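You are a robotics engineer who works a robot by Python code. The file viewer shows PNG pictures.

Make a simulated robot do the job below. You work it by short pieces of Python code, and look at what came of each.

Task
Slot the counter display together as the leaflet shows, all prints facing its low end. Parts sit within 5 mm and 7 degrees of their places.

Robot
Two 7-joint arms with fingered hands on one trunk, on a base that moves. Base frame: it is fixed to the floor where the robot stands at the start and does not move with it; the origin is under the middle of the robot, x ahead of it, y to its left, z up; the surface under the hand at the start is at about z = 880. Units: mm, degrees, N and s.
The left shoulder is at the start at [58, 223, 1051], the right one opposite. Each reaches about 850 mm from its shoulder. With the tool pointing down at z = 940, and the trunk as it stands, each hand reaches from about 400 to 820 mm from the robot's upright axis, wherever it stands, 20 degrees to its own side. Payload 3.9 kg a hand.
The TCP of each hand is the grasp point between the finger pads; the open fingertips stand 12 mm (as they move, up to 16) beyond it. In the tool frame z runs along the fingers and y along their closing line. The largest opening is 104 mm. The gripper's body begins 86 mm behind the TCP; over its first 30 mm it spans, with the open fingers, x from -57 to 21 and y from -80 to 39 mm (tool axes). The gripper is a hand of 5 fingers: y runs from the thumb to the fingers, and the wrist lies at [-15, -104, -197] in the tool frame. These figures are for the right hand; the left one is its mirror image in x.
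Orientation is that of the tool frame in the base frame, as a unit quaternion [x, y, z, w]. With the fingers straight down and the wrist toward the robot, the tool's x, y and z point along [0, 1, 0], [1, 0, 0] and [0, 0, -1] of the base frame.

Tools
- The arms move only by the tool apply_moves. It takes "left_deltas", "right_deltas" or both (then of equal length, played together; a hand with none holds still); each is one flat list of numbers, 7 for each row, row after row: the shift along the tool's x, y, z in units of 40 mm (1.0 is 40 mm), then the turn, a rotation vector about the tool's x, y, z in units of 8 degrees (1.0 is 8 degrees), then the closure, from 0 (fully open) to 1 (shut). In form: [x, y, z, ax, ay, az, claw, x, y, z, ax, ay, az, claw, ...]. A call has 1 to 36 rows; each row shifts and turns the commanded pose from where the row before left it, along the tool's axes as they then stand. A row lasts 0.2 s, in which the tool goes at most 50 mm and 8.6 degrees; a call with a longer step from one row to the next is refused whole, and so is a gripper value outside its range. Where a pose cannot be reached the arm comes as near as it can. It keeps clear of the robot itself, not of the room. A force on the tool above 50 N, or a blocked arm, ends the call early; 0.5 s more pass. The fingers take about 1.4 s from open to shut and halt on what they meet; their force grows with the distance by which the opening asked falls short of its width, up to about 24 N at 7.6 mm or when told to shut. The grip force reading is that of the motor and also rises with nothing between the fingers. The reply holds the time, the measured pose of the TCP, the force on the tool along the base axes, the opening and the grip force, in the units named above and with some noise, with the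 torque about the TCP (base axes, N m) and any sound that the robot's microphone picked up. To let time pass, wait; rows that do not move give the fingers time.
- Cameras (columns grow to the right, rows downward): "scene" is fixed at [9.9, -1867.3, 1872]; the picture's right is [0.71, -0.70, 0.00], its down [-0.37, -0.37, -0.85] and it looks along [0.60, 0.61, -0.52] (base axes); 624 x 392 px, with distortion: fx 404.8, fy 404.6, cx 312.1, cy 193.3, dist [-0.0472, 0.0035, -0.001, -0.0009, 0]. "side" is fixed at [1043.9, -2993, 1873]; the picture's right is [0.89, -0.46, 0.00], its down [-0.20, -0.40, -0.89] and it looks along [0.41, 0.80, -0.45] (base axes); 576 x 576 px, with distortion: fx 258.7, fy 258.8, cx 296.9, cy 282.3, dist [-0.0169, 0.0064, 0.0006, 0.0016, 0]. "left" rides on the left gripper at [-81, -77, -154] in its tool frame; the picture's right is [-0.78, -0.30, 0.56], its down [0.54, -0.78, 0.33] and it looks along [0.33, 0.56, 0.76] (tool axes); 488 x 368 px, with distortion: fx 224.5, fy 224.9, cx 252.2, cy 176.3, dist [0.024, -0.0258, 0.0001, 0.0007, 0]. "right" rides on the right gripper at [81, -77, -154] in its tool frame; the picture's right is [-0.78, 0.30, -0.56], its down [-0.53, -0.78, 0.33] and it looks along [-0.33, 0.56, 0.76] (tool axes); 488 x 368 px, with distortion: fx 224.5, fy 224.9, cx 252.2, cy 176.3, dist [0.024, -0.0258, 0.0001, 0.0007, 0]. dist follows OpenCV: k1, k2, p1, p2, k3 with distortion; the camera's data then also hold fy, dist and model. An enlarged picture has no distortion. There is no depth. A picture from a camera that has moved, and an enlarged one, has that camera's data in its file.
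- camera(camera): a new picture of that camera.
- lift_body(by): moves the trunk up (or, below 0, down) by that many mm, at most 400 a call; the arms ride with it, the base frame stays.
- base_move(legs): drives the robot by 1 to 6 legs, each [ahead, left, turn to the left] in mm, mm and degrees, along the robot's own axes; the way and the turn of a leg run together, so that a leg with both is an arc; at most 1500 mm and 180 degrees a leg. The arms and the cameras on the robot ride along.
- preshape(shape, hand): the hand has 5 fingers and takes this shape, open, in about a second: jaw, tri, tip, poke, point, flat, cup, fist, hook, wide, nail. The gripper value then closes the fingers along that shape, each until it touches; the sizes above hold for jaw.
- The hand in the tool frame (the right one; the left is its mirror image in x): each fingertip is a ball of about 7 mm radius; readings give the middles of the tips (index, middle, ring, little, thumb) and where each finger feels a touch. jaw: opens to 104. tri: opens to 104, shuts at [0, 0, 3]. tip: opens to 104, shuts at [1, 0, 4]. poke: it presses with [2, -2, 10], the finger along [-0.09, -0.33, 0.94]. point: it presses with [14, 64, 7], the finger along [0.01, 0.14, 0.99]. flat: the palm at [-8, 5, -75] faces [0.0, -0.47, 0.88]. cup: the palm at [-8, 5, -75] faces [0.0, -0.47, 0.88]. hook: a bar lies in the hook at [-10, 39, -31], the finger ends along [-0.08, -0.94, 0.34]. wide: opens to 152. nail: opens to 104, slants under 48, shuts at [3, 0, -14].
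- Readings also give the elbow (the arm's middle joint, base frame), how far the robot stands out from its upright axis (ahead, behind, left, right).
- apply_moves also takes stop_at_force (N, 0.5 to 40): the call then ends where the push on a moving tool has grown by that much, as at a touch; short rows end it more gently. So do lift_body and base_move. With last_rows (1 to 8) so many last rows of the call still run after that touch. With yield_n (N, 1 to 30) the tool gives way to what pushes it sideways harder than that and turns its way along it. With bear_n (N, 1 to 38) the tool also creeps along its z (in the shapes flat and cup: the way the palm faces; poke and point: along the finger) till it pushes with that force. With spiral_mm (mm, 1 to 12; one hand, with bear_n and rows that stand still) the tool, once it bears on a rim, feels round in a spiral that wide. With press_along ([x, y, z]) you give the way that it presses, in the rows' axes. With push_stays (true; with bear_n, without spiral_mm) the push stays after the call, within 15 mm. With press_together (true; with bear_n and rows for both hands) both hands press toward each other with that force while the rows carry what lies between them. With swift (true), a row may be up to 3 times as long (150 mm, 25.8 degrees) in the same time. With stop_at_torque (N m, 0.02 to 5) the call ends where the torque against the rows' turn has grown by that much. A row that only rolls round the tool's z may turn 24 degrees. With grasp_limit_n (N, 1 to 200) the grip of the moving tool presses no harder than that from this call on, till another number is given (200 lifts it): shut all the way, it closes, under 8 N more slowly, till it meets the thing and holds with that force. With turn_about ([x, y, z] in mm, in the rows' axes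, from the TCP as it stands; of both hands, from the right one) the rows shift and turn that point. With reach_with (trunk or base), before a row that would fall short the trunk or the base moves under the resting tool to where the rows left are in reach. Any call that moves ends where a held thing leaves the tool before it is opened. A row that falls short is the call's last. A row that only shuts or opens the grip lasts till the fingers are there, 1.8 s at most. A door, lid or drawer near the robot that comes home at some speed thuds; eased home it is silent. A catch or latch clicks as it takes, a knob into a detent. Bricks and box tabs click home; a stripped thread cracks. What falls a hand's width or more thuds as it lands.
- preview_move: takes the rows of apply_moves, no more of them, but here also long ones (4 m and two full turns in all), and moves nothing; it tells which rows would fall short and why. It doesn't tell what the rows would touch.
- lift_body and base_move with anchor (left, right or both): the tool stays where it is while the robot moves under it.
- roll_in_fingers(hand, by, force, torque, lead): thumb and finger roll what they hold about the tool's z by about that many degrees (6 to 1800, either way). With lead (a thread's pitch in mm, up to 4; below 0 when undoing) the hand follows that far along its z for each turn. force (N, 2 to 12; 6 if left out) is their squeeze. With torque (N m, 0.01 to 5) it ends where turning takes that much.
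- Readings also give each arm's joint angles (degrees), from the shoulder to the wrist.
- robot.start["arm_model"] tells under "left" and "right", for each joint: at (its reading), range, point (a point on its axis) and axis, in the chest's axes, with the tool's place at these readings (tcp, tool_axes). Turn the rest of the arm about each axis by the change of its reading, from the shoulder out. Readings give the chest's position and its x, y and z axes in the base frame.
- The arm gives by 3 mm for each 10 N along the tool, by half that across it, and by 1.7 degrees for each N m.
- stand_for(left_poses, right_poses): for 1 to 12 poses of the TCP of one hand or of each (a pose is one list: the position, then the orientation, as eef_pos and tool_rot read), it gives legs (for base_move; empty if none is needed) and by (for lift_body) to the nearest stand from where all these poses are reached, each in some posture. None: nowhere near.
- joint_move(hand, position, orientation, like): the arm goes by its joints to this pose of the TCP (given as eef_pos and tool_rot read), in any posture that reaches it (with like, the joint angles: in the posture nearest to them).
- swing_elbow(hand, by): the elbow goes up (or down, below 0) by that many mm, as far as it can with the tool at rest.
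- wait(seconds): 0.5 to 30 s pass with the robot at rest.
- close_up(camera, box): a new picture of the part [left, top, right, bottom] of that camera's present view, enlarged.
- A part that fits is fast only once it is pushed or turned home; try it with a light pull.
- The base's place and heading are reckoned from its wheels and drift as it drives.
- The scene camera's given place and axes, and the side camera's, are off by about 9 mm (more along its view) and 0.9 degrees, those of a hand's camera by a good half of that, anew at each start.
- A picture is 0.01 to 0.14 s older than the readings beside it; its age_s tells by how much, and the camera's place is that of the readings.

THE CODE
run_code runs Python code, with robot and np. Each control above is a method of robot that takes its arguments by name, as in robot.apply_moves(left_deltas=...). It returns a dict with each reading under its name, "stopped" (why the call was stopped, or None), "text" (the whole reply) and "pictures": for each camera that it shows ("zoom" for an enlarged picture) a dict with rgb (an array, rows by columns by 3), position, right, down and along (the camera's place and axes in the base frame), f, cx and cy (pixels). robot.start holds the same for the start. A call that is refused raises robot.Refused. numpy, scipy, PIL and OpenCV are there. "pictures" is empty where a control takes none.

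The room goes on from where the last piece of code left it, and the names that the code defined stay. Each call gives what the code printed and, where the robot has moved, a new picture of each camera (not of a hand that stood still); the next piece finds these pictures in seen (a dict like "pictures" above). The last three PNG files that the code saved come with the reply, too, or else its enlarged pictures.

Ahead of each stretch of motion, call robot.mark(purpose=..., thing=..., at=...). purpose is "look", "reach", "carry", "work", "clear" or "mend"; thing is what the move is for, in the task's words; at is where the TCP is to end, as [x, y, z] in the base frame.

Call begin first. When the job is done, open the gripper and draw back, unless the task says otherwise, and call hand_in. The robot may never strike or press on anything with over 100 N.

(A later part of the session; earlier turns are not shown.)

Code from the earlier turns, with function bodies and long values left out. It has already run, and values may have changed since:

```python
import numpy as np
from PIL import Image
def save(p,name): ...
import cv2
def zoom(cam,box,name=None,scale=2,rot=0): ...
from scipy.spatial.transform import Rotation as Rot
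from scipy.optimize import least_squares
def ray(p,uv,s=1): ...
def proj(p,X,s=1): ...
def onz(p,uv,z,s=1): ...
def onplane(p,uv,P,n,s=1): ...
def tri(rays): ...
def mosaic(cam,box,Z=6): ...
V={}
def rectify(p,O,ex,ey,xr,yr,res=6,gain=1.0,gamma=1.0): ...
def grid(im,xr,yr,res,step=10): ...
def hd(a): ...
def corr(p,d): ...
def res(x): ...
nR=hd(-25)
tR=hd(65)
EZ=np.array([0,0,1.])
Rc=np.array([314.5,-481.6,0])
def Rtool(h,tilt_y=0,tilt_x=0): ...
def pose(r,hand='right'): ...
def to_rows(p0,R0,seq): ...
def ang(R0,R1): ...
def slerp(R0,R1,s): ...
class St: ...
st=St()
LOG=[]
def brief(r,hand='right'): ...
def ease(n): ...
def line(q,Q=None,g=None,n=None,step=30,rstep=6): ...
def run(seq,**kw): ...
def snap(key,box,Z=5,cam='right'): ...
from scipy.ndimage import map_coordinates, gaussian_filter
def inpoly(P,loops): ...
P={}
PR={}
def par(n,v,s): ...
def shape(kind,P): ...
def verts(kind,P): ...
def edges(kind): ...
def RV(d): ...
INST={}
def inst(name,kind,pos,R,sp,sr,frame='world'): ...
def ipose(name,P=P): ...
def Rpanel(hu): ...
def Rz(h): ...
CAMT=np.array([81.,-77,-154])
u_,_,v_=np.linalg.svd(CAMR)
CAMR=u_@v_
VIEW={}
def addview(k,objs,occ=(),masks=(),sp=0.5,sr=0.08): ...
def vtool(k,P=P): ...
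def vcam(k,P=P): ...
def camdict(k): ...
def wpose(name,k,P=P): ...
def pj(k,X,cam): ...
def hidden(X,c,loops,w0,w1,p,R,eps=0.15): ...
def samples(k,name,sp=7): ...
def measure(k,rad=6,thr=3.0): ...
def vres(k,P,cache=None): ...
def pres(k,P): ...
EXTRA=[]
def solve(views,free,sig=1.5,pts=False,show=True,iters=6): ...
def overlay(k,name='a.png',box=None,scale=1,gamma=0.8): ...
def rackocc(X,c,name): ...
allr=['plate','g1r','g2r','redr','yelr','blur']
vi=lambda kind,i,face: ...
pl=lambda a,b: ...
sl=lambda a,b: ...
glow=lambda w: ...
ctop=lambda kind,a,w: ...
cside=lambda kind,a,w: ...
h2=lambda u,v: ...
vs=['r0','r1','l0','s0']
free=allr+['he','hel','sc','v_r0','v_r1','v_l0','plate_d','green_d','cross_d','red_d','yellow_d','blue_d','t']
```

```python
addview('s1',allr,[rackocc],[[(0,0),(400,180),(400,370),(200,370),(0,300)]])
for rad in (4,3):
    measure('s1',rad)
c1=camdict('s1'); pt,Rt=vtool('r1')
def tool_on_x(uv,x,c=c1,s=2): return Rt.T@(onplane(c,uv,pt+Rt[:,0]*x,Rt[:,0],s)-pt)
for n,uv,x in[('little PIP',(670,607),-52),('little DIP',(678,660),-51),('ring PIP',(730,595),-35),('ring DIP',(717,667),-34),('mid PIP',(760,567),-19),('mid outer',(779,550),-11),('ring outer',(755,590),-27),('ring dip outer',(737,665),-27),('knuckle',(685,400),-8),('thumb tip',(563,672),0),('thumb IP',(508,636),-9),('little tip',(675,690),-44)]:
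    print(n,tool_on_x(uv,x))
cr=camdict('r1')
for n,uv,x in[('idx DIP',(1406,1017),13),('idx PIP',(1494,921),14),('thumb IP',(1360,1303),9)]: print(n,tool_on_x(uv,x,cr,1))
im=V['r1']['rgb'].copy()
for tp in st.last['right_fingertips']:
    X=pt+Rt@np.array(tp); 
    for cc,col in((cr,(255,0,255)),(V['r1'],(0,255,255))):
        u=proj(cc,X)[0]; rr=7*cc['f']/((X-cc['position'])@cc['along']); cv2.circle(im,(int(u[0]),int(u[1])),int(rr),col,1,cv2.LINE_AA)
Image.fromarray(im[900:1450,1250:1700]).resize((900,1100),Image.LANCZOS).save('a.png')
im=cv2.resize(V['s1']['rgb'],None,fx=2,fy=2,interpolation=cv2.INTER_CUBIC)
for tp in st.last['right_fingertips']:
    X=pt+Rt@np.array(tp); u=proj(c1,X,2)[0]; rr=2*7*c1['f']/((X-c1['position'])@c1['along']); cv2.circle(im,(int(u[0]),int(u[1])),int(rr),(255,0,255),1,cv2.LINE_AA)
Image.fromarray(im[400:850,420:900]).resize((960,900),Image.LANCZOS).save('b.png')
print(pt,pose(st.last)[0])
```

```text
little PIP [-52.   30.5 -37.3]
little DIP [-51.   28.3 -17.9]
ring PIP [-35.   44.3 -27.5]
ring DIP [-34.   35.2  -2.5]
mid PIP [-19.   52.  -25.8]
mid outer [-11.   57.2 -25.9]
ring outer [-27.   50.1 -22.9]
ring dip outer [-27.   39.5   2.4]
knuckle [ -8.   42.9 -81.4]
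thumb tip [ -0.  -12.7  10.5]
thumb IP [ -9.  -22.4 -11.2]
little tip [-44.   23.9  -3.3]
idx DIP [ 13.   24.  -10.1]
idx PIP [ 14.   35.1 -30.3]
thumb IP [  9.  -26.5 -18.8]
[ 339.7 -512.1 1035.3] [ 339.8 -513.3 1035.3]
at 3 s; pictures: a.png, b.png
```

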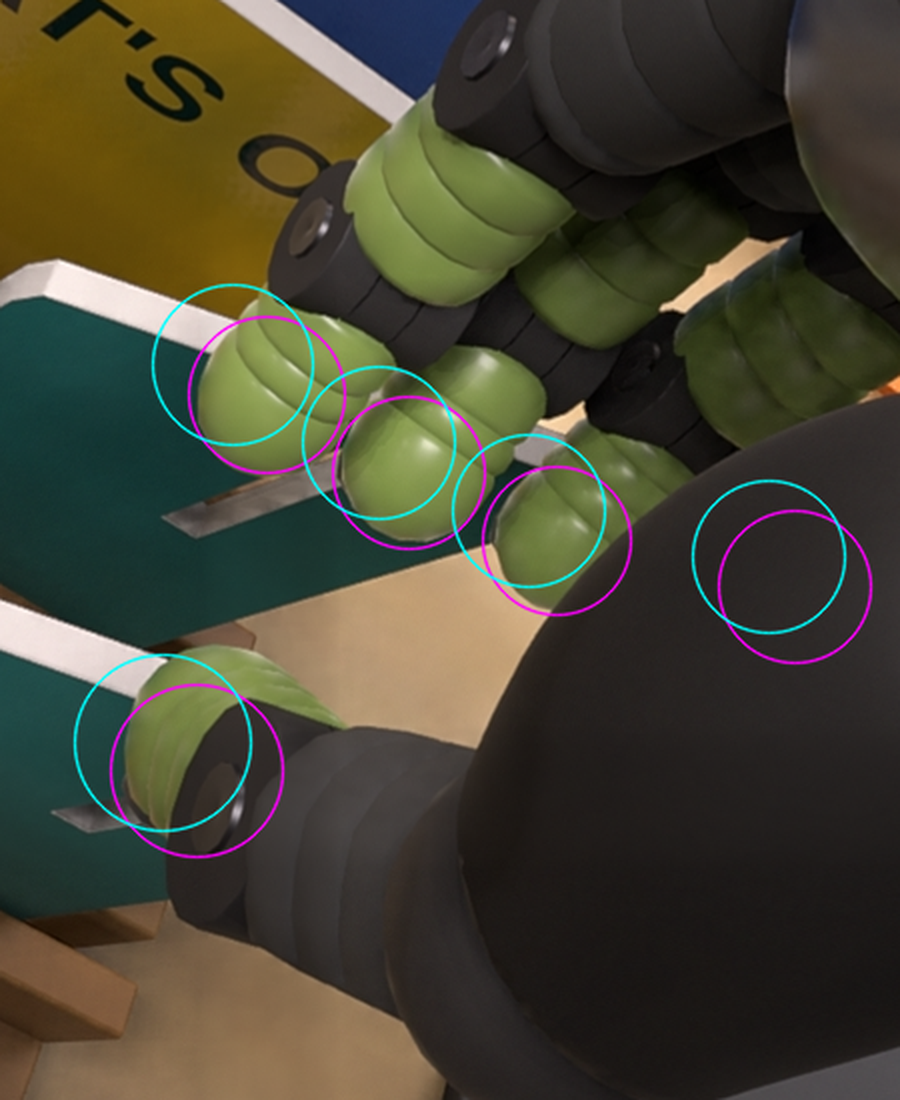

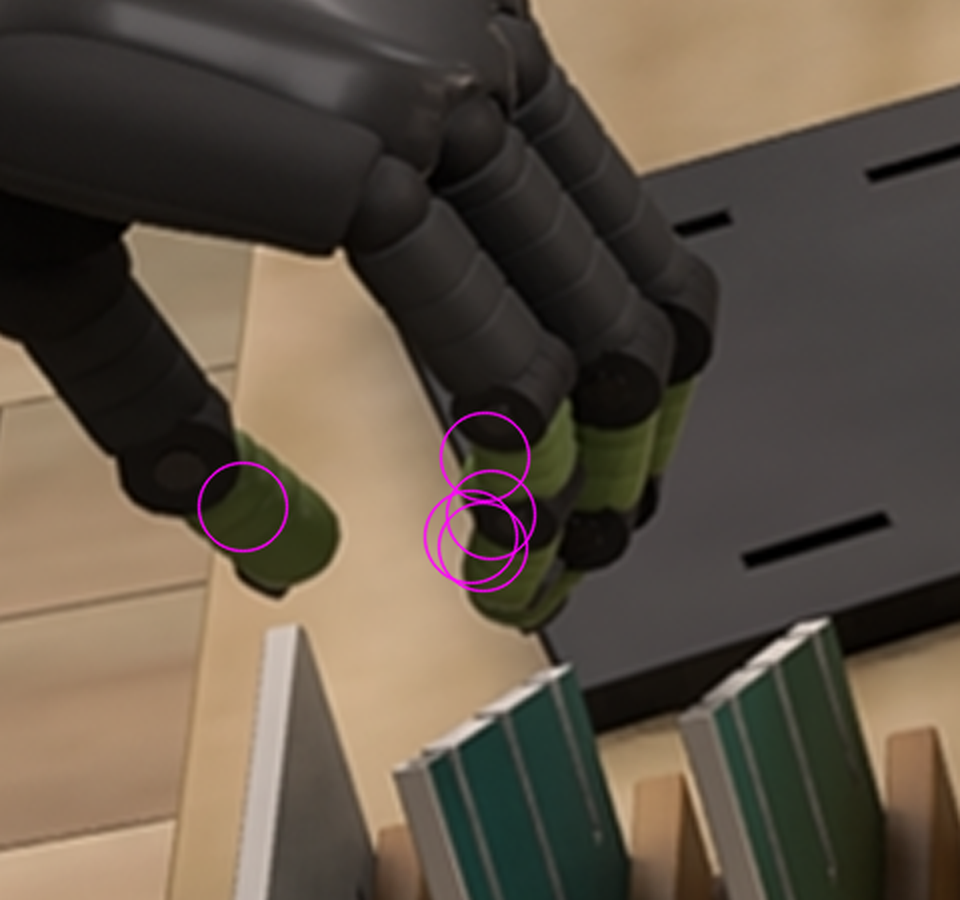

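```python
tips1=np.array(st.last['right_fingertips'])
def tipres(Q):
    pt,Rt=vtool('r1',Q); X=pt+tips1@Rt.T; r=[]
    u=pj('s1',X,vcam('s1',Q))
    r+=list((u[4]-h2(420+147.3,400+269.8))/1.0)+list((u[3]-h2(420+254.8,400+288.3))/1.5)
    u=pj('r1',X,vcam('r1',Q))
    for i,(a,b) in enumerate([(274,397),(411,469),(565,540)]): r+=list((u[i]-(1250+a/2-.25,900+b/2-.25))/4)
    return np.array(r)
EXTRA[:]=[(tipres,['he','sc','v_r1'])]
PR['he'][1][:3]=6
vs=['r0','r1','l0','s0','s1']
for rad in(4,3,3):
    for k in vs: measure(k,rad)
    solve(vs,free,show=False)
solve(vs,free); print(tipres(P))
c1=camdict('s1'); pt,Rt=vtool('r1')
for n,uv,x in[('little PIP',(670,607),-52),('ring PIP',(730,595),-35),('ring DIP',(717,667),-34),('mid PIP',(760,567),-19),('mid outer',(779,550),-11),('ring outer',(755,590),-27),('ring dip outer',(737,665),-27),('mid dip outer',(749,650),-11),('knuckle',(685,400),-8),('thumb tip',(563,672),0),('thumb IP',(508,636),-9),('little tip',(675,690),-44)]:
    print(n,tool_on_x(uv,x,c1))
```

```text
r0 n 485 med 0.13 p90 0.82
r1 n 792 med 0.11 p90 0.35
l0 n 30 med 0.07 p90 0.21
s0 n 232 med 0.18 p90 0.75
s1 n 202 med 0.23 p90 0.59
plate [480.99, -288.04, 890.89, 0.0, -0.0, 0.5] +- [0.93, 0.95, 0.94, 0.02, 0.02, 0.17]
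g1r [346.22, -496.5, 898.77, -0.14, 0.36, 0.02] +- [0.64, 0.63, 1.53, 0.19, 0.18, 0.09]
g2r [382.6, -513.12, 898.88, 0.02, 0.41, 0.01] +- [0.67, 0.66, 1.56, 0.23, 0.19, 0.09]
redr [309.88, -479.77, 889.74, -0.22, 0.36, -0.0] +- [0.67, 0.69, 2.31, 0.28, 0.16, 0.09]
yelr [419.06, -529.81, 888.81, 0.09, 0.39, -0.01] +- [0.78, 0.74, 2.23, 0.27, 0.18, 0.08]
blur [455.26, -546.44, 888.63, 0.07, 0.29, -0.0] +- [0.81, 0.77, 2.95, 0.19, 0.18, 0.07]
he [7.07, -5.3, -7.46, 0.16, 0.07, -0.65] +- [0.67, 0.7, 0.74, 0.14, 0.09, 0.17]
hel [-0.97, 1.1, -0.66, 0.13, 0.14, 0.09] +- [2.16, 2.18, 2.86, 0.28, 0.28, 0.24]
sc [-2.46, 4.79, 3.46, -0.14, -0.65, -0.31] +- [4.18, 4.02, 3.61, 0.1, 0.14, 0.16]
v_r0 [0.39, 0.47, -0.1, 0.03, -0.02, 0.05] +- [0.41, 0.41, 0.4, 0.07, 0.07, 0.06]
v_r1 [-0.29, -0.6, 0.05, -0.02, 0.04, -0.03] +- [0.41, 0.41, 0.4, 0.07, 0.07, 0.06]
v_l0 [-0.03, 0.03, -0.02, 0.01, 0.01, 0.0] +- [0.5, 0.5, 0.5, 0.08, 0.08, 0.08]
plate_d [143.14, 168.76, 10.0, 24.79, 6.1, 24.97, 59.98] +- [0.44, 0.51, 1.0, 0.21, 0.08, 0.13, 0.19]
green_d [129.58, 49.9, 119.88, 44.91, 5.66, 27.77, 41.62, 55.51, 1.36, 4.52] +- [0.46, 1.36, 1.41, 0.15, 0.08, 1.38, 1.36, 1.38, 0.11, 1.52]
cross_d [159.53, 59.71, 5.7, 3.99, 1.7, 4.0] +- [0.63, 0.35, 0.35, 0.16, 1.0, 2.0]
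red_d [69.52, 27.32] +- [2.17, 2.19]
yellow_d [108.29, 41.46] +- [2.1, 2.11]
blue_d [170.24, 55.0] +- [2.87, 3.0]
t [4.94] +- [0.03]
[-2.5  0.9  0.4 -0.3  0.4 -0.8  0.4 -0.4 -1.1 -1. ]
little PIP [-52.   26.5 -45.2]
ring PIP [-35.   40.2 -35.5]
ring DIP [-34.   31.2 -10.5]
mid PIP [-19.   47.8 -33.9]
mid outer [-11.   52.9 -34. ]
ring outer [-27.   46.  -30.9]
ring dip outer [-27.   35.5  -5.6]
mid dip outer [-11.   37.2  -0.3]
knuckle [ -8.   38.5 -89.2]
thumb tip [  0.  -16.7   2.8]
thumb IP [ -9.  -26.5 -18.8]
little tip [-44.   20.  -11.3]
at 3 s; pictures: none, as the robot has not moved
```

```python
AM=robot.start['arm_model']['right']
def fk(q,cp,ca):
    R=np.eye(3);t=np.zeros(3);pts=[]
    for i in range(7):
        a=np.array(AM['axis'][i]);a/=np.linalg.norm(a);p=np.array(AM['point'][i]); pts.append(R@p+t)
        Ri=Rot.from_rotvec(a*np.radians(q[i]-AM['at'][i])).as_matrix()
        t=t+R@(p-Ri@p); R=R@Ri
    C=np.array(ca).T
    return cp+C@(R@np.array(AM['tcp'])+t),C@R@np.array(AM['tool_axes']).T,[cp+C@x for x in pts]
r=st.last; cp=np.array(r['chest position']); ca=r['chest axes']
a,b,c=fk(r['right_joint angles'],cp,ca); print(a,pose(r)[0],c[3],r['right_elbow'],c[5]); print(b.round(3))
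lo,hi=np.array(AM['range']).T
def ik(p,R,q0,ez,cp=cp):
    def f(q):
        a,b,c=fk(q,cp,ca); return np.r_[a-p,np.degrees(Rot.from_matrix(b@R.T).as_rotvec())*5,(c[3][2]-ez)*0.3]
    s=least_squares(f,q0); return s.x,np.abs(s.fun).max(),fk(s.x,cp,ca)[2][3]
q0=np.array(r['right_joint angles'])
for nm,p,R in[('g1',np.array([339,-512,985]),Rtool(-25)),('g1 tiltx+10',np.array([339,-512,985]),Rtool(-25,0,-10)),('g1 tilty',np.array([339,-512,985]),Rtool(-25,20,0)),('g1 tilty-',np.array([339,-512,985]),Rtool(-25,-20,0)),('red',np.array([310,-480,950]),Rtool(-25)),('placeL',np.array([510,-232,975]),Rtool(79)),('placeR',np.array([488,-350,975]),Rtool(79)),('redPl',np.array([437,-280,950]),Rtool(-10)),('bluePl',np.array([525,-296,1050]),Rtool(-10))]:
    print(nm,'z axis',R[:,2].round(2).tolist())
    q=q0
    for ez in(950,1000,1050,1100,1150,1200):
        q,e,el=ik(p,R,q,ez); print('  ',ez,q,round(e,1),el,'OK' if (q>lo).all() and (q<hi).all() and e<1 else '')
```

```text
[ 339.8 -510.5 1037.1] [ 339.8 -513.3 1035.3] [  74.8 -545.2  988.2] [74.3, -542.6, 988.1] [ 238.9 -480.1 1234.4]
[[ 0.4  0.9 -0. ]
 [ 0.9 -0.4 -0. ]
 [-0.  -0.  -1. ]]
g1 z axis [0.0, 0.0, -1.0]
   950 [  -0.7   69.3   57.9  122.    68.1 -110.2   30.3] 0.0 [  51.1 -535.8  950. ] OK
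   1000 [-39.   73.4  86.2 122.   75.5 -97.3  34.6] 0.0 [   3.9 -543.  1000. ] OK
   1050 [-75.   71.5 113.6 122.   81.1 -85.9  37. ] 0.0 [ -28.3 -539.8 1050. ] 
   1100 [-98.9  66.1 129.5 122.   86.1 -75.1  38.2] 0.0 [ -49.7 -529.  1100. ] 
   1150 [-114.6   59.2  137.1  122.    91.   -64.5   38.5] 0.0 [ -61.8 -511.8 1150. ] 
   1200 [-126.3   51.6  140.3  122.    96.6  -53.6   37.6] 0.0 [ -64.4 -488.  1200. ] 
g1 tiltx+10 z axis [0.16, -0.07, -0.98]
   950 [-23.   66.   75.7 129.2  67.  -96.3  32.2] 0.0 [   0.3 -530.4  950. ] OK
   1000 [-52.3  66.8  96.  129.2  71.9 -84.6  36.5] 0.0 [ -40.  -532.3 1000. ] OK
   1050 [-76.8  64.2 112.4 129.2  75.6 -73.9  39.7] 0.0 [ -67.3 -526.4 1050. ] 
   1100 [-95.4  59.6 123.2 129.2  78.8 -63.5  42.2] 0.0 [ -84.7 -514.3 1100. ] 
   1150 [-109.6   53.8  129.6  129.2   81.8  -53.2   44.3] 0.0 [ -93.  -496.7 1150. ] 
   1200 [-121.5   47.1  133.   129.2   84.9  -42.6   45.9] 0.0 [ -92.  -473.4 1200. ] 
g1 tilty z axis [0.14, 0.31, -0.94]
   950 [-24.   65.6  78.2 115.4  84.9 -94.3  33.1] 0.0 [  -3.1 -529.7  950. ] OK
   1000 [-53.2  66.2  96.4 115.4  91.9 -81.5  33.4] 0.0 [ -43.9 -531.  1000. ] OK
   1050 [-77.1  63.7 110.7 115.5  98.4 -70.4  32.4] 0.0 [ -69.9 -525.3 1050. ] 
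   1100 [-95.7  59.5 120.1 115.5 105.2 -60.1  30. ] 0.0 [ -84.8 -514.3 1100. ] 
   1150 [-110.5   54.2  125.6  115.5  113.3  -50.3   25.9] 0.0 [ -89.6 -498.5 1150. ] 
   1200 [-123.2   48.2  128.4  115.5  124.4  -41.    18.7] 0.0 [ -84.3 -477.9 1200. ] 
g1 tilty- z axis [-0.14, -0.31, -0.94]
   950 [  22.7   69.2   31.2  128.1   49.7 -123.1   22.7] 0.0 [  99.4 -533.2  950. ] 
   1000 [  -7.6   78.7   53.3  128.1   59.1 -112.3   31.4] 0.0 [  55.7 -547.7 1000. ] OK
   1050 [ -69.8   80.7  108.4  128.1   65.4 -102.    37. ] 0.0 [  23.7 -549.6 1050. ] 
   1100 [-109.2   74.5  141.1  128.1   70.3  -92.    41.1] 0.0 [   0.4 -542.4 1100. ] 
   1150 [-125.7   66.2  151.   128.1   74.3  -81.9   44.4] 0.0 [ -15.2 -527.1 1150. ] 
   1200 [-135.6   57.2  153.8  128.1   78.1  -71.3   47. ] 0.0 [ -23.2 -503.5 1200. ] 
red z axis [0.0, 0.0, -1.0]
   950 [ -26.    65.3   75.1  133.1   72.  -102.6   37. ] 0.0 [  -6.9 -529.   950. ] OK
   1000 [-53.3  66.3  94.2 133.1  76.5 -91.1  40.3] 0.0 [ -42.8 -531.4 1000. ] OK
   1050 [-77.1  64.1 110.4 133.1  80.1 -80.4  42.5] 0.0 [ -67.5 -526.3 1050. ] 
   1100 [-95.7  59.8 121.7 133.1  83.2 -70.2  44.1] 0.0 [ -83.  -515.1 1100. ] 
   1150 [-110.2   54.2  128.7  133.1   86.3  -59.9   45.1] 0.0 [ -90.  -498.3 1150. ] 
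   1200 [-122.2   47.7  132.7  133.1   89.7  -49.2   45.5] 0.0 [ -88.2 -475.6 1200. ] 
placeL z axis [0.0, 0.0, -1.0]
   950 [  74.1   35.5  -19.9   89.4   88.3 -112.2  -34.9] 0.0 [ 311.1 -407.7  950. ] OK
   1000 [ 83.5  47.4 -41.4  89.4 102.1 -97.3 -36.3] 0.0 [ 285.2 -455.5 1000. ] OK
   1050 [ 97.3  54.1 -64.1  89.4 113.1 -86.1 -39.9] 0.0 [ 265.7 -478.  1050. ] OK
   1100 [114.2  56.4 -88.9  89.4 124.  -76.7 -45. ] 0.0 [ 250.2 -485.1 1100. ] OK
   1150 [ 131.1   54.5 -113.4   89.4  136.   -68.6  -52.1] 0.0 [ 238.  -479.4 1150. ] OK
   1200 [ 144.7   48.8 -135.2   89.4  150.4  -62.   -61.8] 0.0 [ 229.2 -460.3 1200. ] OK
placeR z axis [0.0, 0.0, -1.0]
   950 [  70.3   43.6   -8.2   83.    89.1 -121.7  -47.6] 0.0 [ 276.9 -447.2  950. ] 
   1000 [  78.8   57.8  -33.3   83.   105.7 -105.5  -49.9] 0.0 [ 236.5 -494.6 1000. ] OK
   1050 [ 96.2  65.4 -62.3  83.  117.7 -94.3 -54.4] 0.0 [ 211.6 -513.7 1050. ] OK
   1100 [120.8  67.2 -97.   83.  129.1 -85.3 -60.4] 0.0 [ 195.1 -517.6 1100. ] OK
   1150 [ 142.5   63.4 -128.6   83.   141.4  -77.9  -67.9] 0.0 [ 185.3 -509.1 1150. ] OK
   1200 [ 155.4   55.4 -152.3   83.   155.8  -72.1  -77.8] 0.0 [ 182.7 -487.6 1200. ] 
redPl z axis [0.0, 0.0, -1.0]
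   950 [  64.4   54.1  -23.5  131.8   58.3 -115.3   56.2] 0.0 [ 231.5 -483.8  950. ] 
   1000 [  75.6   63.6  -39.3  131.8   64.6 -104.8   62.3] 0.0 [ 208.4 -511.1 1000. ] OK
   1050 [ 95.7  70.  -63.4 131.8  69.3 -94.8  66.6] 0.0 [ 187.8 -525.  1050. ] OK
   1100 [125.1  71.8 -96.5 131.9  73.  -85.   69.9] 0.0 [ 169.4 -528.2 1100. ] OK
   1150 [ 151.4   68.2 -126.5  131.9   76.1  -75.1   72.7] 0.0 [ 152.9 -521.4 1150. ] OK
   1200 [ 167.4   60.9 -146.4  131.9   79.1  -64.7   75.2] 0.0 [ 138.5 -504.1 1200. ] OK
bluePl z axis [0.0, 0.0, -1.0]
   950 [  77.8   13.9    0.8  104.7    7.8 -136.     5.7] 0.0 [ 361.2 -302.1  950. ] 
   1000 [  84.4   40.4  -26.   104.7   49.9 -121.4   38.6] 0.0 [ 309.5 -429.  1000. ] 
   1050 [  96.    51.6  -46.1  104.7   64.1 -109.    47.5] 0.0 [ 274.1 -470.9 1050. ] OK
   1100 [112.8  57.7 -69.7 104.7  73.8 -97.5  52. ] 0.0 [ 243.1 -490.2 1100. ] OK
   1150 [133.   59.1 -96.  104.7  81.9 -86.3  54.5] 0.0 [ 215.1 -494.  1150. ] OK
   1200 [ 151.6   55.7 -120.6  104.7   89.7  -75.    55.3] 0.0 [ 189.6 -484.2 1200. ] OK
at 3 s; pictures: none, as the robot has not moved
```

```python
def ik2(p,R,q0,cp,w=0.02):
    mid=(lo+hi)/2; half=(hi-lo)/2
    def f(q):
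        a,b,c=fk(q,cp,ca); return np.r_[a-p,np.degrees(Rot.from_matrix(b@R.T).as_rotvec())*5,((q-mid)/half)**3*3]
    s=least_squares(f,q0); return s.x,np.abs(s.fun[:6]).max(),fk(s.x,cp,ca)[2][3]
poses=[('g1',np.array([339,-512,985]),Rtool(-25)),('g1 tilty-',np.array([339,-512,985]),Rtool(-25,-20,0)),('g2 tilty-',np.array([375,-529,985]),Rtool(-25,-20,0)),('blue',np.array([455,-546,1045]),Rtool(-25)),('blue up',np.array([455,-546,1180]),Rtool(-25)),('red',np.array([310,-480,950]),Rtool(-25)),('placeL',np.array([510,-232,975]),Rtool(79,-20)),('placeR',np.array([488,-350,975]),Rtool(79,-20)),('redPl',np.array([437,-280,950]),Rtool(-10)),('bluePl',np.array([525,-296,1050]),Rtool(-10)),('blueUp',np.array([525,-296,1180]),Rtool(-10))]
for dz in(0,100,180):
    print('trunk',dz)
    for nm,p,R in poses:
        q,e,el=ik2(p,R,np.array([20,60,20,110,70,-90,30.]),cp+EZ*dz); print('  ',nm,q,round(e,1),el,'margin',np.minimum(q-lo,hi-q).min().round(0))
```

```text
trunk 0
   g1 [ -27.4   73.    77.3  122.    73.7 -100.8   33.6] 0.0 [  15.6 -542.2  985.6] margin 14.0
   g1 tilty- [ -24.8   80.4   68.1  128.1   61.3 -109.    33.4] 0.0 [  44.4 -549.4 1016. ] margin 6.0
   g2 tilty- [ 38.1 114.9 -19.1 120.6  74.8 -75.4  44.1] 0.0 [  12.6 -523.2 1175.1] margin 23.0
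   blue [ 18.1 109.3   7.5  94.4  91.4 -72.3  32.5] 0.0 [  62.1 -531.6 1162.4] margin 38.0
   blue up [  3.3 120.2  32.3  73.5 100.3 -85.5  22.4] 0.0 [  94.8 -501.1 1220.9] margin 27.0
   red [-32.4  65.9  79.5 133.1  73.2 -99.8  37.9] 0.0 [ -16.4 -530.3  961.6] margin 11.0
   placeL [ 96.2  62.7 -64.  106.7 102.2 -71.6 -40.9] 0.0 [ 225.2 -506.1 1048.6] margin 37.0
   placeR [ 89.6  76.  -56.7 100.4 112.  -77.2 -59.7] 0.0 [ 154.7 -537.1 1044. ] margin 38.0
   redPl [113.   71.8 -83.  131.8  71.6 -88.9  68.7] 0.0 [ 176.4 -528.2 1080.4] margin 12.0
   bluePl [125.1  59.1 -85.8 104.7  78.9 -90.6  53.7] 0.0 [ 225.5 -494.2 1130.8] margin 24.0
   blueUp [140.3  48.6 -87.6  85.   87.3 -99.2  43.9] 0.0 [ 234.1 -455.7 1201.5] margin 16.0
trunk 100
   g1 [-28.   61.   63.4 127.4  62.1 -89.6  31.6] 0.0 [ -22.  -518.4 1031.1] margin 17.0
   g1 tilty- [-28.5  70.3  54.3 133.3  47.6 -98.   36.2] 0.0 [   9.2 -537.2 1068. ] margin 11.0
   g2 tilty- [-22.4  75.5  45.9 125.4  47.5 -93.8  36.3] 0.0 [  34.4 -544.1 1085.1] margin 19.0
   blue [ 29.6 103.4 -14.6 102.6  81.3 -62.6  38.9] 0.0 [  52.9 -543.2 1223.1] margin 41.0
   blue up [ 14.2 111.7  14.5  90.2  94.4 -75.7  30.2] 0.0 [  68.2 -525.7 1277.1] margin 35.0
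   red [-30.8  52.7  61.4 136.5  57.4 -88.8  33.3] 0.0 [ -53.9 -494.6 1003.4] margin 7.0
   placeL [ 77.2  64.3 -59.2 110.5  93.2 -62.5 -43.9] 0.0 [ 208.3 -511.  1099.2] margin 33.0
   placeR [ 57.   76.2 -37.2 104.2 105.6 -67.6 -64.9] 0.0 [ 135.7 -538.5 1100.7] margin 40.0
   redPl [ 89.   73.6 -78.8 135.2  53.3 -81.2  73.2] 0.0 [ 169.  -531.9 1133. ] margin 9.0
   bluePl [109.7  63.9 -83.7 113.4  68.3 -83.2  59.3] 0.0 [ 218.  -508.7 1180.2] margin 31.0
   blueUp [129.   57.1 -86.2 101.   81.4 -92.7  51.8] 0.0 [ 227.8 -487.5 1246.5] margin 22.0
trunk 180
   g1 [-25.4  51.4  50.5 127.   50.8 -81.5  27.8] 0.0 [ -41.5 -489.  1065.4] margin 17.0
   g1 tilty- [-26.4  62.6  38.6 132.5  33.9 -89.7  37. ] 0.0 [ -10.9 -520.  1108. ] margin 11.0
   g2 tilty- [-21.6  69.7  32.2 124.7  36.1 -85.3  39.4] 0.0 [  19.3 -534.3 1132.6] margin 19.0
   blue [ -8.3  79.5  29.1 105.   61.7 -72.5  35.9] 0.0 [  59.9 -547.2 1176.8] margin 39.0
   blue up [ 23.3 106.5  -2.2  98.8  87.2 -68.   35.4] 0.0 [  56.5 -537.7 1324.2] margin 41.0
   red [-27.1  41.4  47.5 134.   43.9 -81.   26.6] 0.0 [ -71.6 -451.2 1033. ] margin 10.0
   placeL [ 61.9  62.5 -54.5 109.3  85.7 -56.2 -47.8] 0.0 [ 196.9 -506.3 1137.6] margin 35.0
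   placeR [ 37.2  71.3 -26.  103.   99.  -62.5 -69.9] 0.0 [ 127.1 -530.7 1137.5] margin 41.0
   redPl [ 66.2  71.6 -71.4 132.8  37.8 -75.7  75.4] 0.0 [ 163.7 -528.  1168.1] margin 11.0
   bluePl [ 94.3  65.3 -80.1 116.1  57.6 -77.4  62.8] 0.0 [ 213.2 -512.7 1218.7] margin 28.0
   blueUp [117.9  61.9 -85.  109.7  74.  -86.9  56.6] 0.0 [ 221.6 -502.8 1285.3] margin 28.0
at 3 s; pictures: none, as the robot has not moved
```

```python
pg,Rg=ipose('g2r'); hR=np.degrees(np.arctan2(-Rg[1,2],-Rg[0,2])); print(pg,hR)
nR=hd(hR); tR=hd(hR+90)
G2=pg-tR*26-nR*1.0; G2[2]=988
robot.mark(purpose='reach',thing='first green side panel',at=G2.tolist())
r=robot.lift_body(by=150,anchor='right'); st.last=r; LOG.append(r); brief(r); print(r['text'])
```

```text
[ 382.6 -513.1  898.9] -24.587558698215236
t 5.6 stopped None | p [ 339.7 -513.2 1034.9] cmd [ 343.6 -513.9 1035. ] dR [-0.03, 0.25, -0.16] | F [-0.9, 0.4, -0.1] T [0.0, 0.01, -0.01] | open 22.9 grip 0.1
clock: 5.6
left_eef_pos: [537.5, -2.7, 1265.3]
left_tool_rot: [0.707, 0.708, -0.002, 0.002]
left_wrist_force: [0.0, -0.3, -0.6]
left_torque: [0.0, 0.01, -0.01]
left_opening: 103.3
left_grasp_force: 0.1
left_shape: jaw
left_fingertips: [[-5.3, 57.9, 2.8], [11.1, 58.6, 4.3], [28.2, 59.9, -0.3], [42.6, 57.5, -18.9], [-0.2, -59.1, 2.0]]
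left_joint angles: [97.1, 1.9, -46.8, 73.2, 44.2, -113.5, 49.0]
left_elbow: [338.9, 217.9, 1257.6]
right_eef_pos: [339.7, -513.2, 1034.9]
right_tool_rot: [0.844, 0.536, -0.002, -0.001]
right_wrist_force: [-0.9, 0.4, -0.1]
right_torque: [0.0, 0.01, -0.01]
right_opening: 22.9
right_grasp_force: 0.1
right_shape: jaw
right_fingertips: [[6.6, 19.1, 4.5], [-10.9, 19.9, 3.9], [-26.8, 18.6, 0.7], [-44.2, 20.5, -12.3], [0.5, -19.8, 3.1]]
right_joint angles: [-4.5, 55.2, 39.7, 122.0, 49.8, -100.7, 25.2]
right_elbow: [13.5, -499.9, 1030.7]
trunk travel left (down, up): [-325.0, 66.0]
robot x, y, heading: [-1.8, 0.8, -0.1]
stands out: [613.0, 352.0, 291.0, 581.0]
chest position: [-23.4, -1.0, 1210.7]
chest axes: [[0.9998, 0.0, -0.0183], [0.0, 1.0, 0.0022], [0.0183, -0.0022, 0.9998]]
at 6 s; pictures: scene, left, side
```

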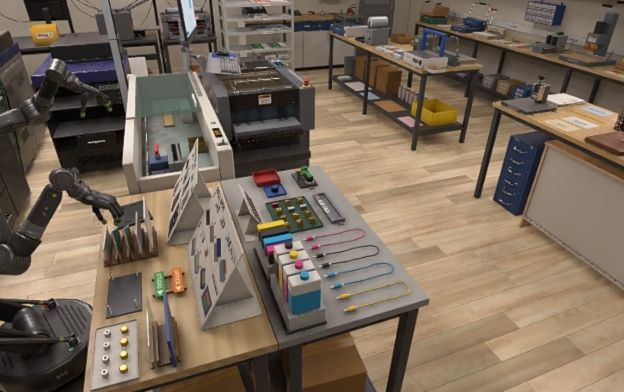

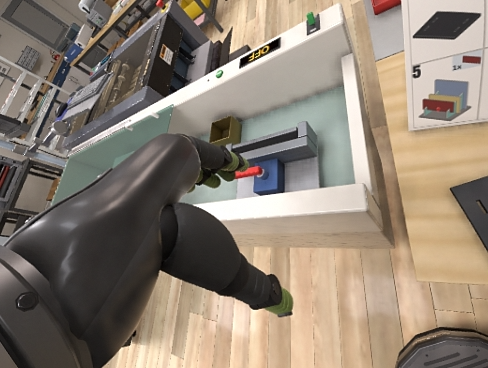

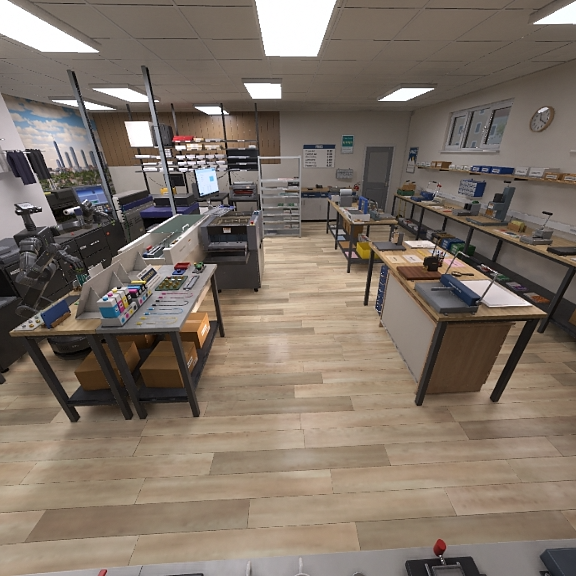

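```python
st.p,st.R=pose(st.last)
RG=Rtool(hR,0,-3); print(RG[:,2].round(3))
a=G2.copy(); a[2]=1026
seq=line(a+EZ*4,RG,0.86,n=3)+[(a,RG,0.86)]
r=run(seq); print(r['right_fingertips'],r['right_joint angles'])
m=snap('r2',[0,0,345,310],5)
print(m['tR'].T@(m['position']-m['tp']))
V['s2']=mosaic('scene',[80,180,170,270],6)
im=Image.fromarray(V['s2']['rgb']); im.resize((im.width*2,im.height*2),Image.LANCZOS).save('b.png')
Image.fromarray(m['rgb']).save('a.png')
```

```text
[ 0. -0. -1.]
t 6.9 stopped None | p [ 372.  -537.  1029.1] cmd [ 370.9 -536.4 1026. ] dR [0.1, -0.59, 0.26] | F [0.3, 0.1, -0.1] T [0.0, 0.01, 0.01] | open 14.0 grip 0.1
[[6.1, 14.4, 4.1], [-10.1, 12.6, 4.1], [-26.6, 16.0, 0.1], [-44.0, 16.7, -11.8], [-0.2, -14.6, 3.6]] [-2.6, 55.5, 36.3, 115.7, 47.5, -92.6, 21.6]
[  82.   -78.7 -152. ]
at 7 s; pictures: scene, right, side, b.png, a.png
```

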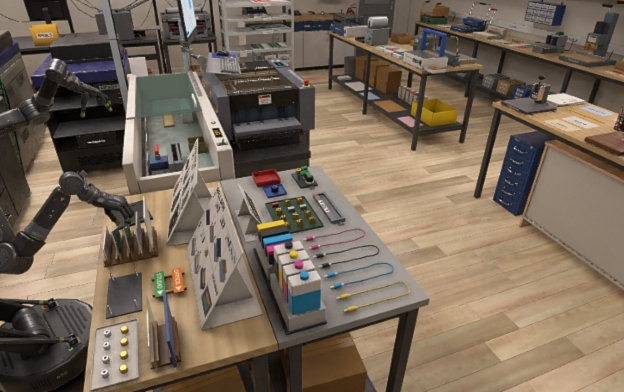

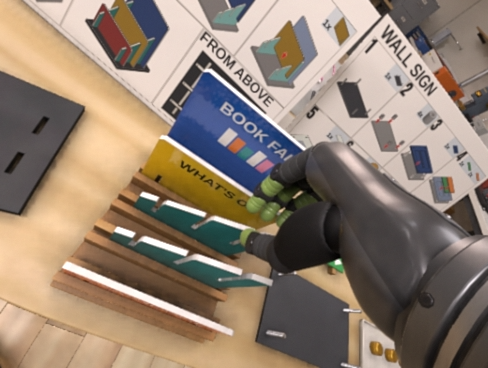

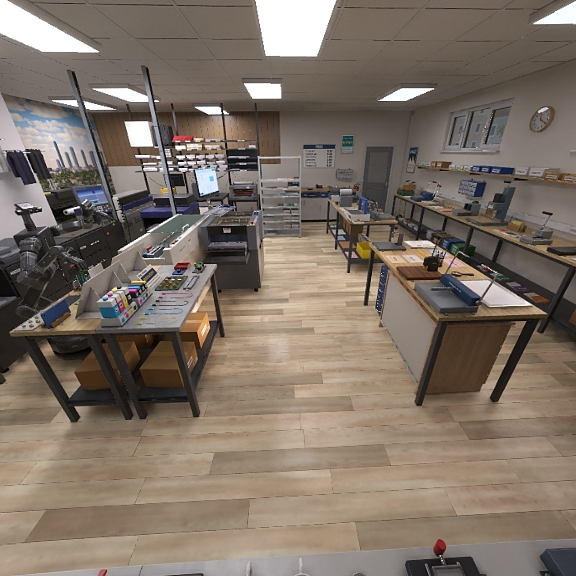

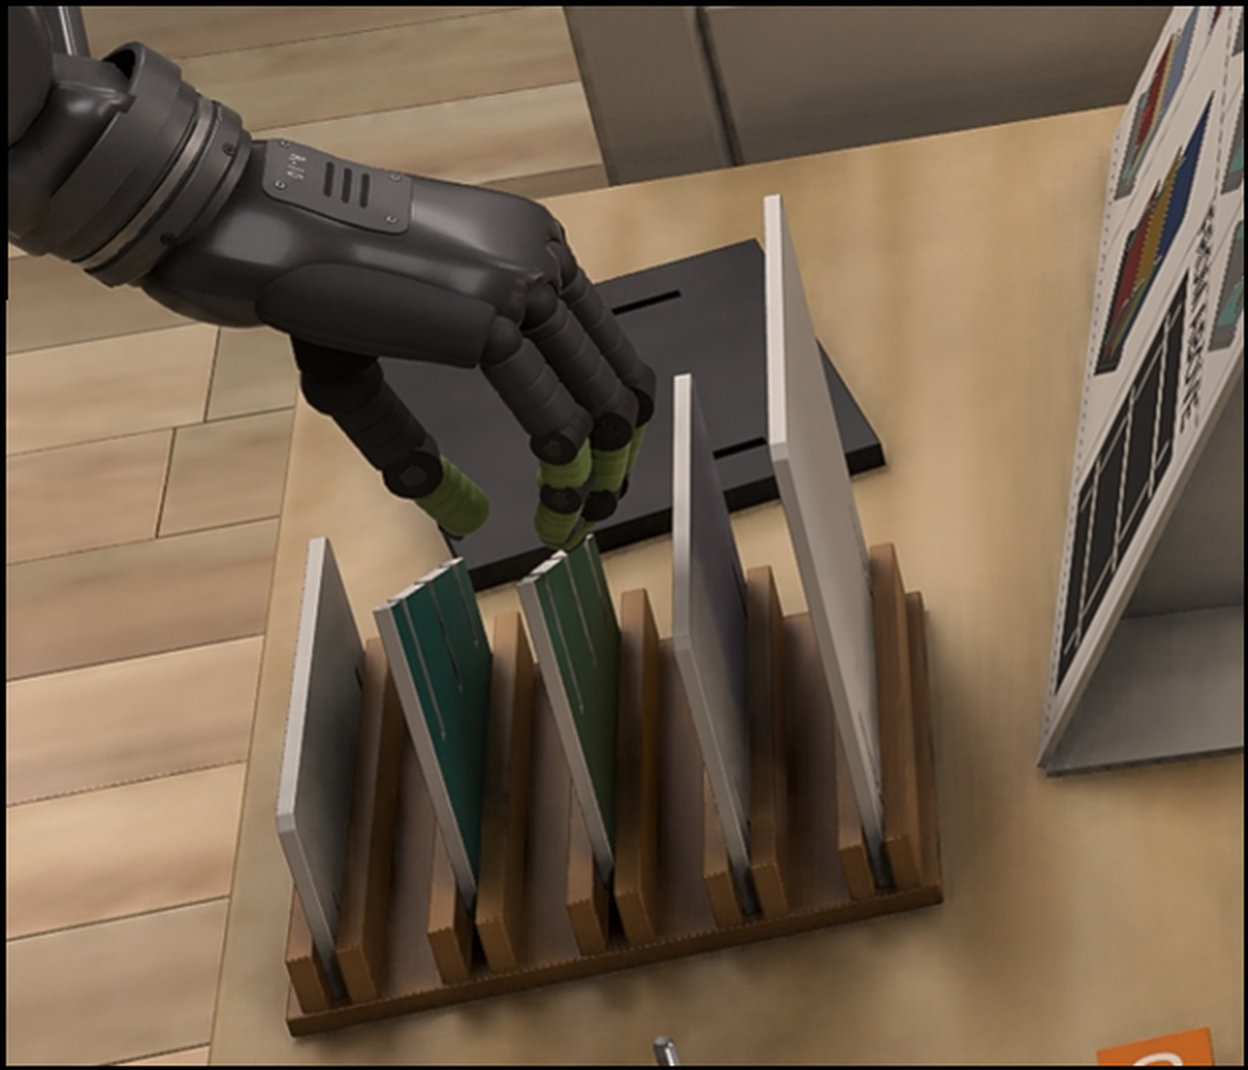

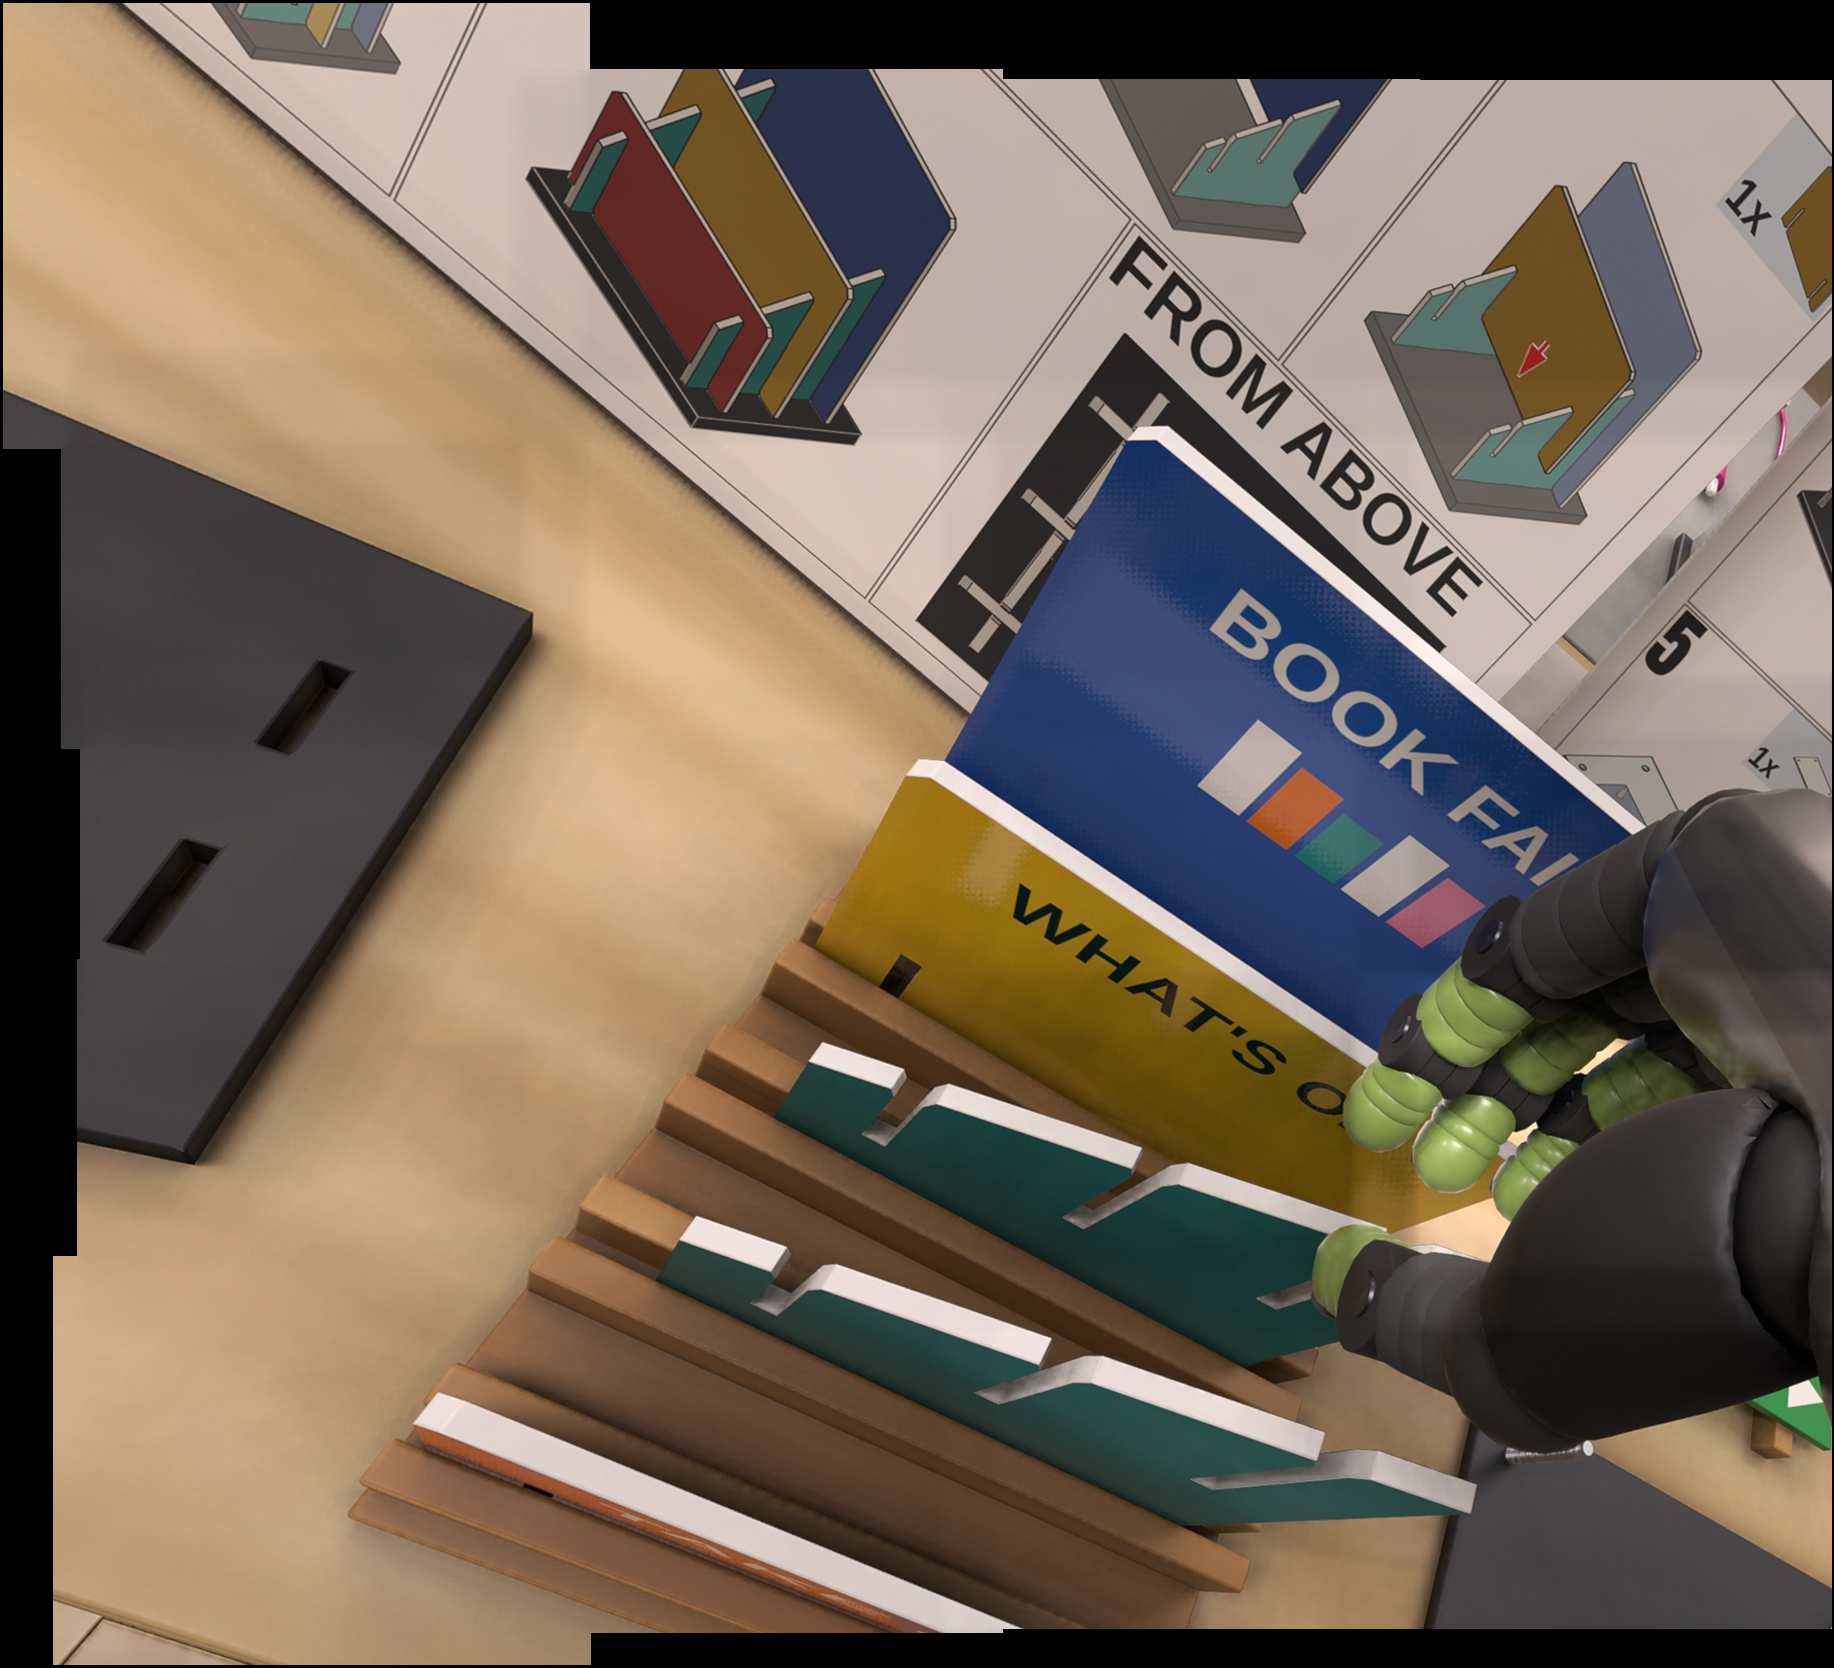

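```python
HM=[(1300,1250),(1400,1200),(1480,1230),(1330,1140),(1370,990),(1480,880),(1690,780),(1840,770),(1840,1420),(1540,1480),(1320,1360)]
addview('r2',allr,[rackocc],[HM],sp=1.0,sr=0.12)
for rad in(10,7,4,3):
    measure('r2',rad); solve(['r2'],['v_r2'],show=False)
vs=['r0','r1','l0','s0','s1','r2']; free+=['v_r2']
solve(vs,free)
def rel(k,name):
    pt,Rt=vtool(k); p,R=wpose(name,k); return R.T@(pt-p),R.T@Rt
print(vtool('r2')[0],rel('r2','g2r')[0],rel('r2','g2r')[1].round(3))
addview('s2',allr,[rackocc])
pt,Rt=vtool('r2'); c2=camdict('s2')
for n,uv,x in[('mid outer',(656,382),-11),('ring outer',(638,415),-27),('ring dip outer',(619,505),-27),('mid dip outer',(629,485),-11),('thumb tip',(465,513),0),('thumb IP',(408,478),-9),('little tip',(556,524),-44)]:
    X=onplane(c2,uv,pt+Rt[:,0]*x,Rt[:,0],2); p,R=ipose('g2r'); print(n,Rt.T@(X-pt),R.T@(X-p))
```

```text
r0 n 485 med 0.14 p90 0.94
r1 n 792 med 0.11 p90 0.31
l0 n 30 med 0.07 p90 0.2
s0 n 232 med 0.18 p90 0.77
s1 n 202 med 0.24 p90 0.61
r2 n 843 med 0.13 p90 0.39
plate [480.73, -287.68, 890.64, 0.0, -0.0, 0.5] +- [0.9, 0.92, 0.89, 0.02, 0.02, 0.16]
g1r [346.03, -496.22, 898.7, -0.18, 0.39, 0.02] +- [0.58, 0.6, 1.5, 0.14, 0.16, 0.08]
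g2r [382.34, -512.81, 898.64, -0.13, 0.43, 0.01] +- [0.61, 0.62, 1.52, 0.18, 0.17, 0.08]
redr [309.67, -479.58, 889.4, -0.29, 0.39, -0.0] +- [0.61, 0.63, 2.26, 0.19, 0.16, 0.09]
yelr [418.81, -529.57, 888.57, 0.03, 0.41, -0.03] +- [0.72, 0.69, 2.21, 0.24, 0.17, 0.08]
blur [455.02, -546.19, 888.38, 0.02, 0.32, -0.01] +- [0.75, 0.73, 2.94, 0.18, 0.17, 0.07]
he [6.94, -5.05, -7.61, 0.24, 0.09, -0.68] +- [0.63, 0.66, 0.7, 0.13, 0.08, 0.16]
hel [-1.15, 1.3, -0.78, 0.15, 0.15, 0.09] +- [2.15, 2.18, 2.86, 0.28, 0.28, 0.23]
sc [-1.36, 5.17, 2.35, -0.11, -0.6, -0.29] +- [4.08, 3.87, 3.25, 0.1, 0.13, 0.16]
v_r0 [0.43, 0.62, -0.19, 0.05, -0.02, 0.05] +- [0.4, 0.4, 0.39, 0.07, 0.06, 0.05]
v_r1 [-0.37, -0.38, -0.14, -0.02, 0.04, -0.03] +- [0.37, 0.37, 0.37, 0.06, 0.06, 0.05]
v_l0 [-0.03, 0.04, -0.02, 0.01, 0.01, 0.0] +- [0.5, 0.5, 0.5, 0.08, 0.08, 0.08]
plate_d [143.06, 168.71, 10.0, 24.72, 6.1, 24.95, 60.03] +- [0.42, 0.49, 1.0, 0.15, 0.06, 0.1, 0.18]
green_d [129.6, 49.91, 119.79, 44.89, 5.65, 27.76, 41.67, 55.53, 1.4, 4.3] +- [0.39, 1.34, 1.35, 0.13, 0.06, 1.35, 1.34, 1.35, 0.08, 0.87]
cross_d [159.69, 59.94, 5.45, 4.04, 1.7, 4.0] +- [0.54, 0.27, 0.24, 0.11, 1.0, 2.0]
red_d [69.58, 27.22] +- [2.14, 2.16]
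yellow_d [108.31, 41.43] +- [2.09, 2.1]
blue_d [170.21, 55.0] +- [2.87, 3.0]
t [4.93] +- [0.02]
v_r2 [0.14, -1.5, 1.2, -0.04, 0.02, 0.01] +- [0.4, 0.41, 0.4, 0.06, 0.06, 0.06]
[ 370.4 -536.7 1027.8] [ 26.7 129.2   1.3] [[-1.  -0.  -0. ]
 [ 0.   0.1 -1. ]
 [ 0.  -1.  -0.1]]
mid outer [-11.   49.5 -33.6] [ 37.7 165.6 -46.2]
ring outer [-27.   44.3 -33.2] [ 53.8 164.8 -41.1]
ring dip outer [-27.   30.8  -3.4] [ 53.7 134.2 -29.4]
mid dip outer [-11.   32.6   0.4] [ 37.6 130.6 -31.3]
thumb tip [ -0.  -16.2   4. ] [ 26.8 124.2  17.2]
thumb IP [ -9.  -25.8 -18.4] [ 35.9 146.   28. ]
little tip [-44.   15.5 -12.5] [ 70.8 142.3 -13.6]
at 7 s; pictures: none, as the robot has not moved
```

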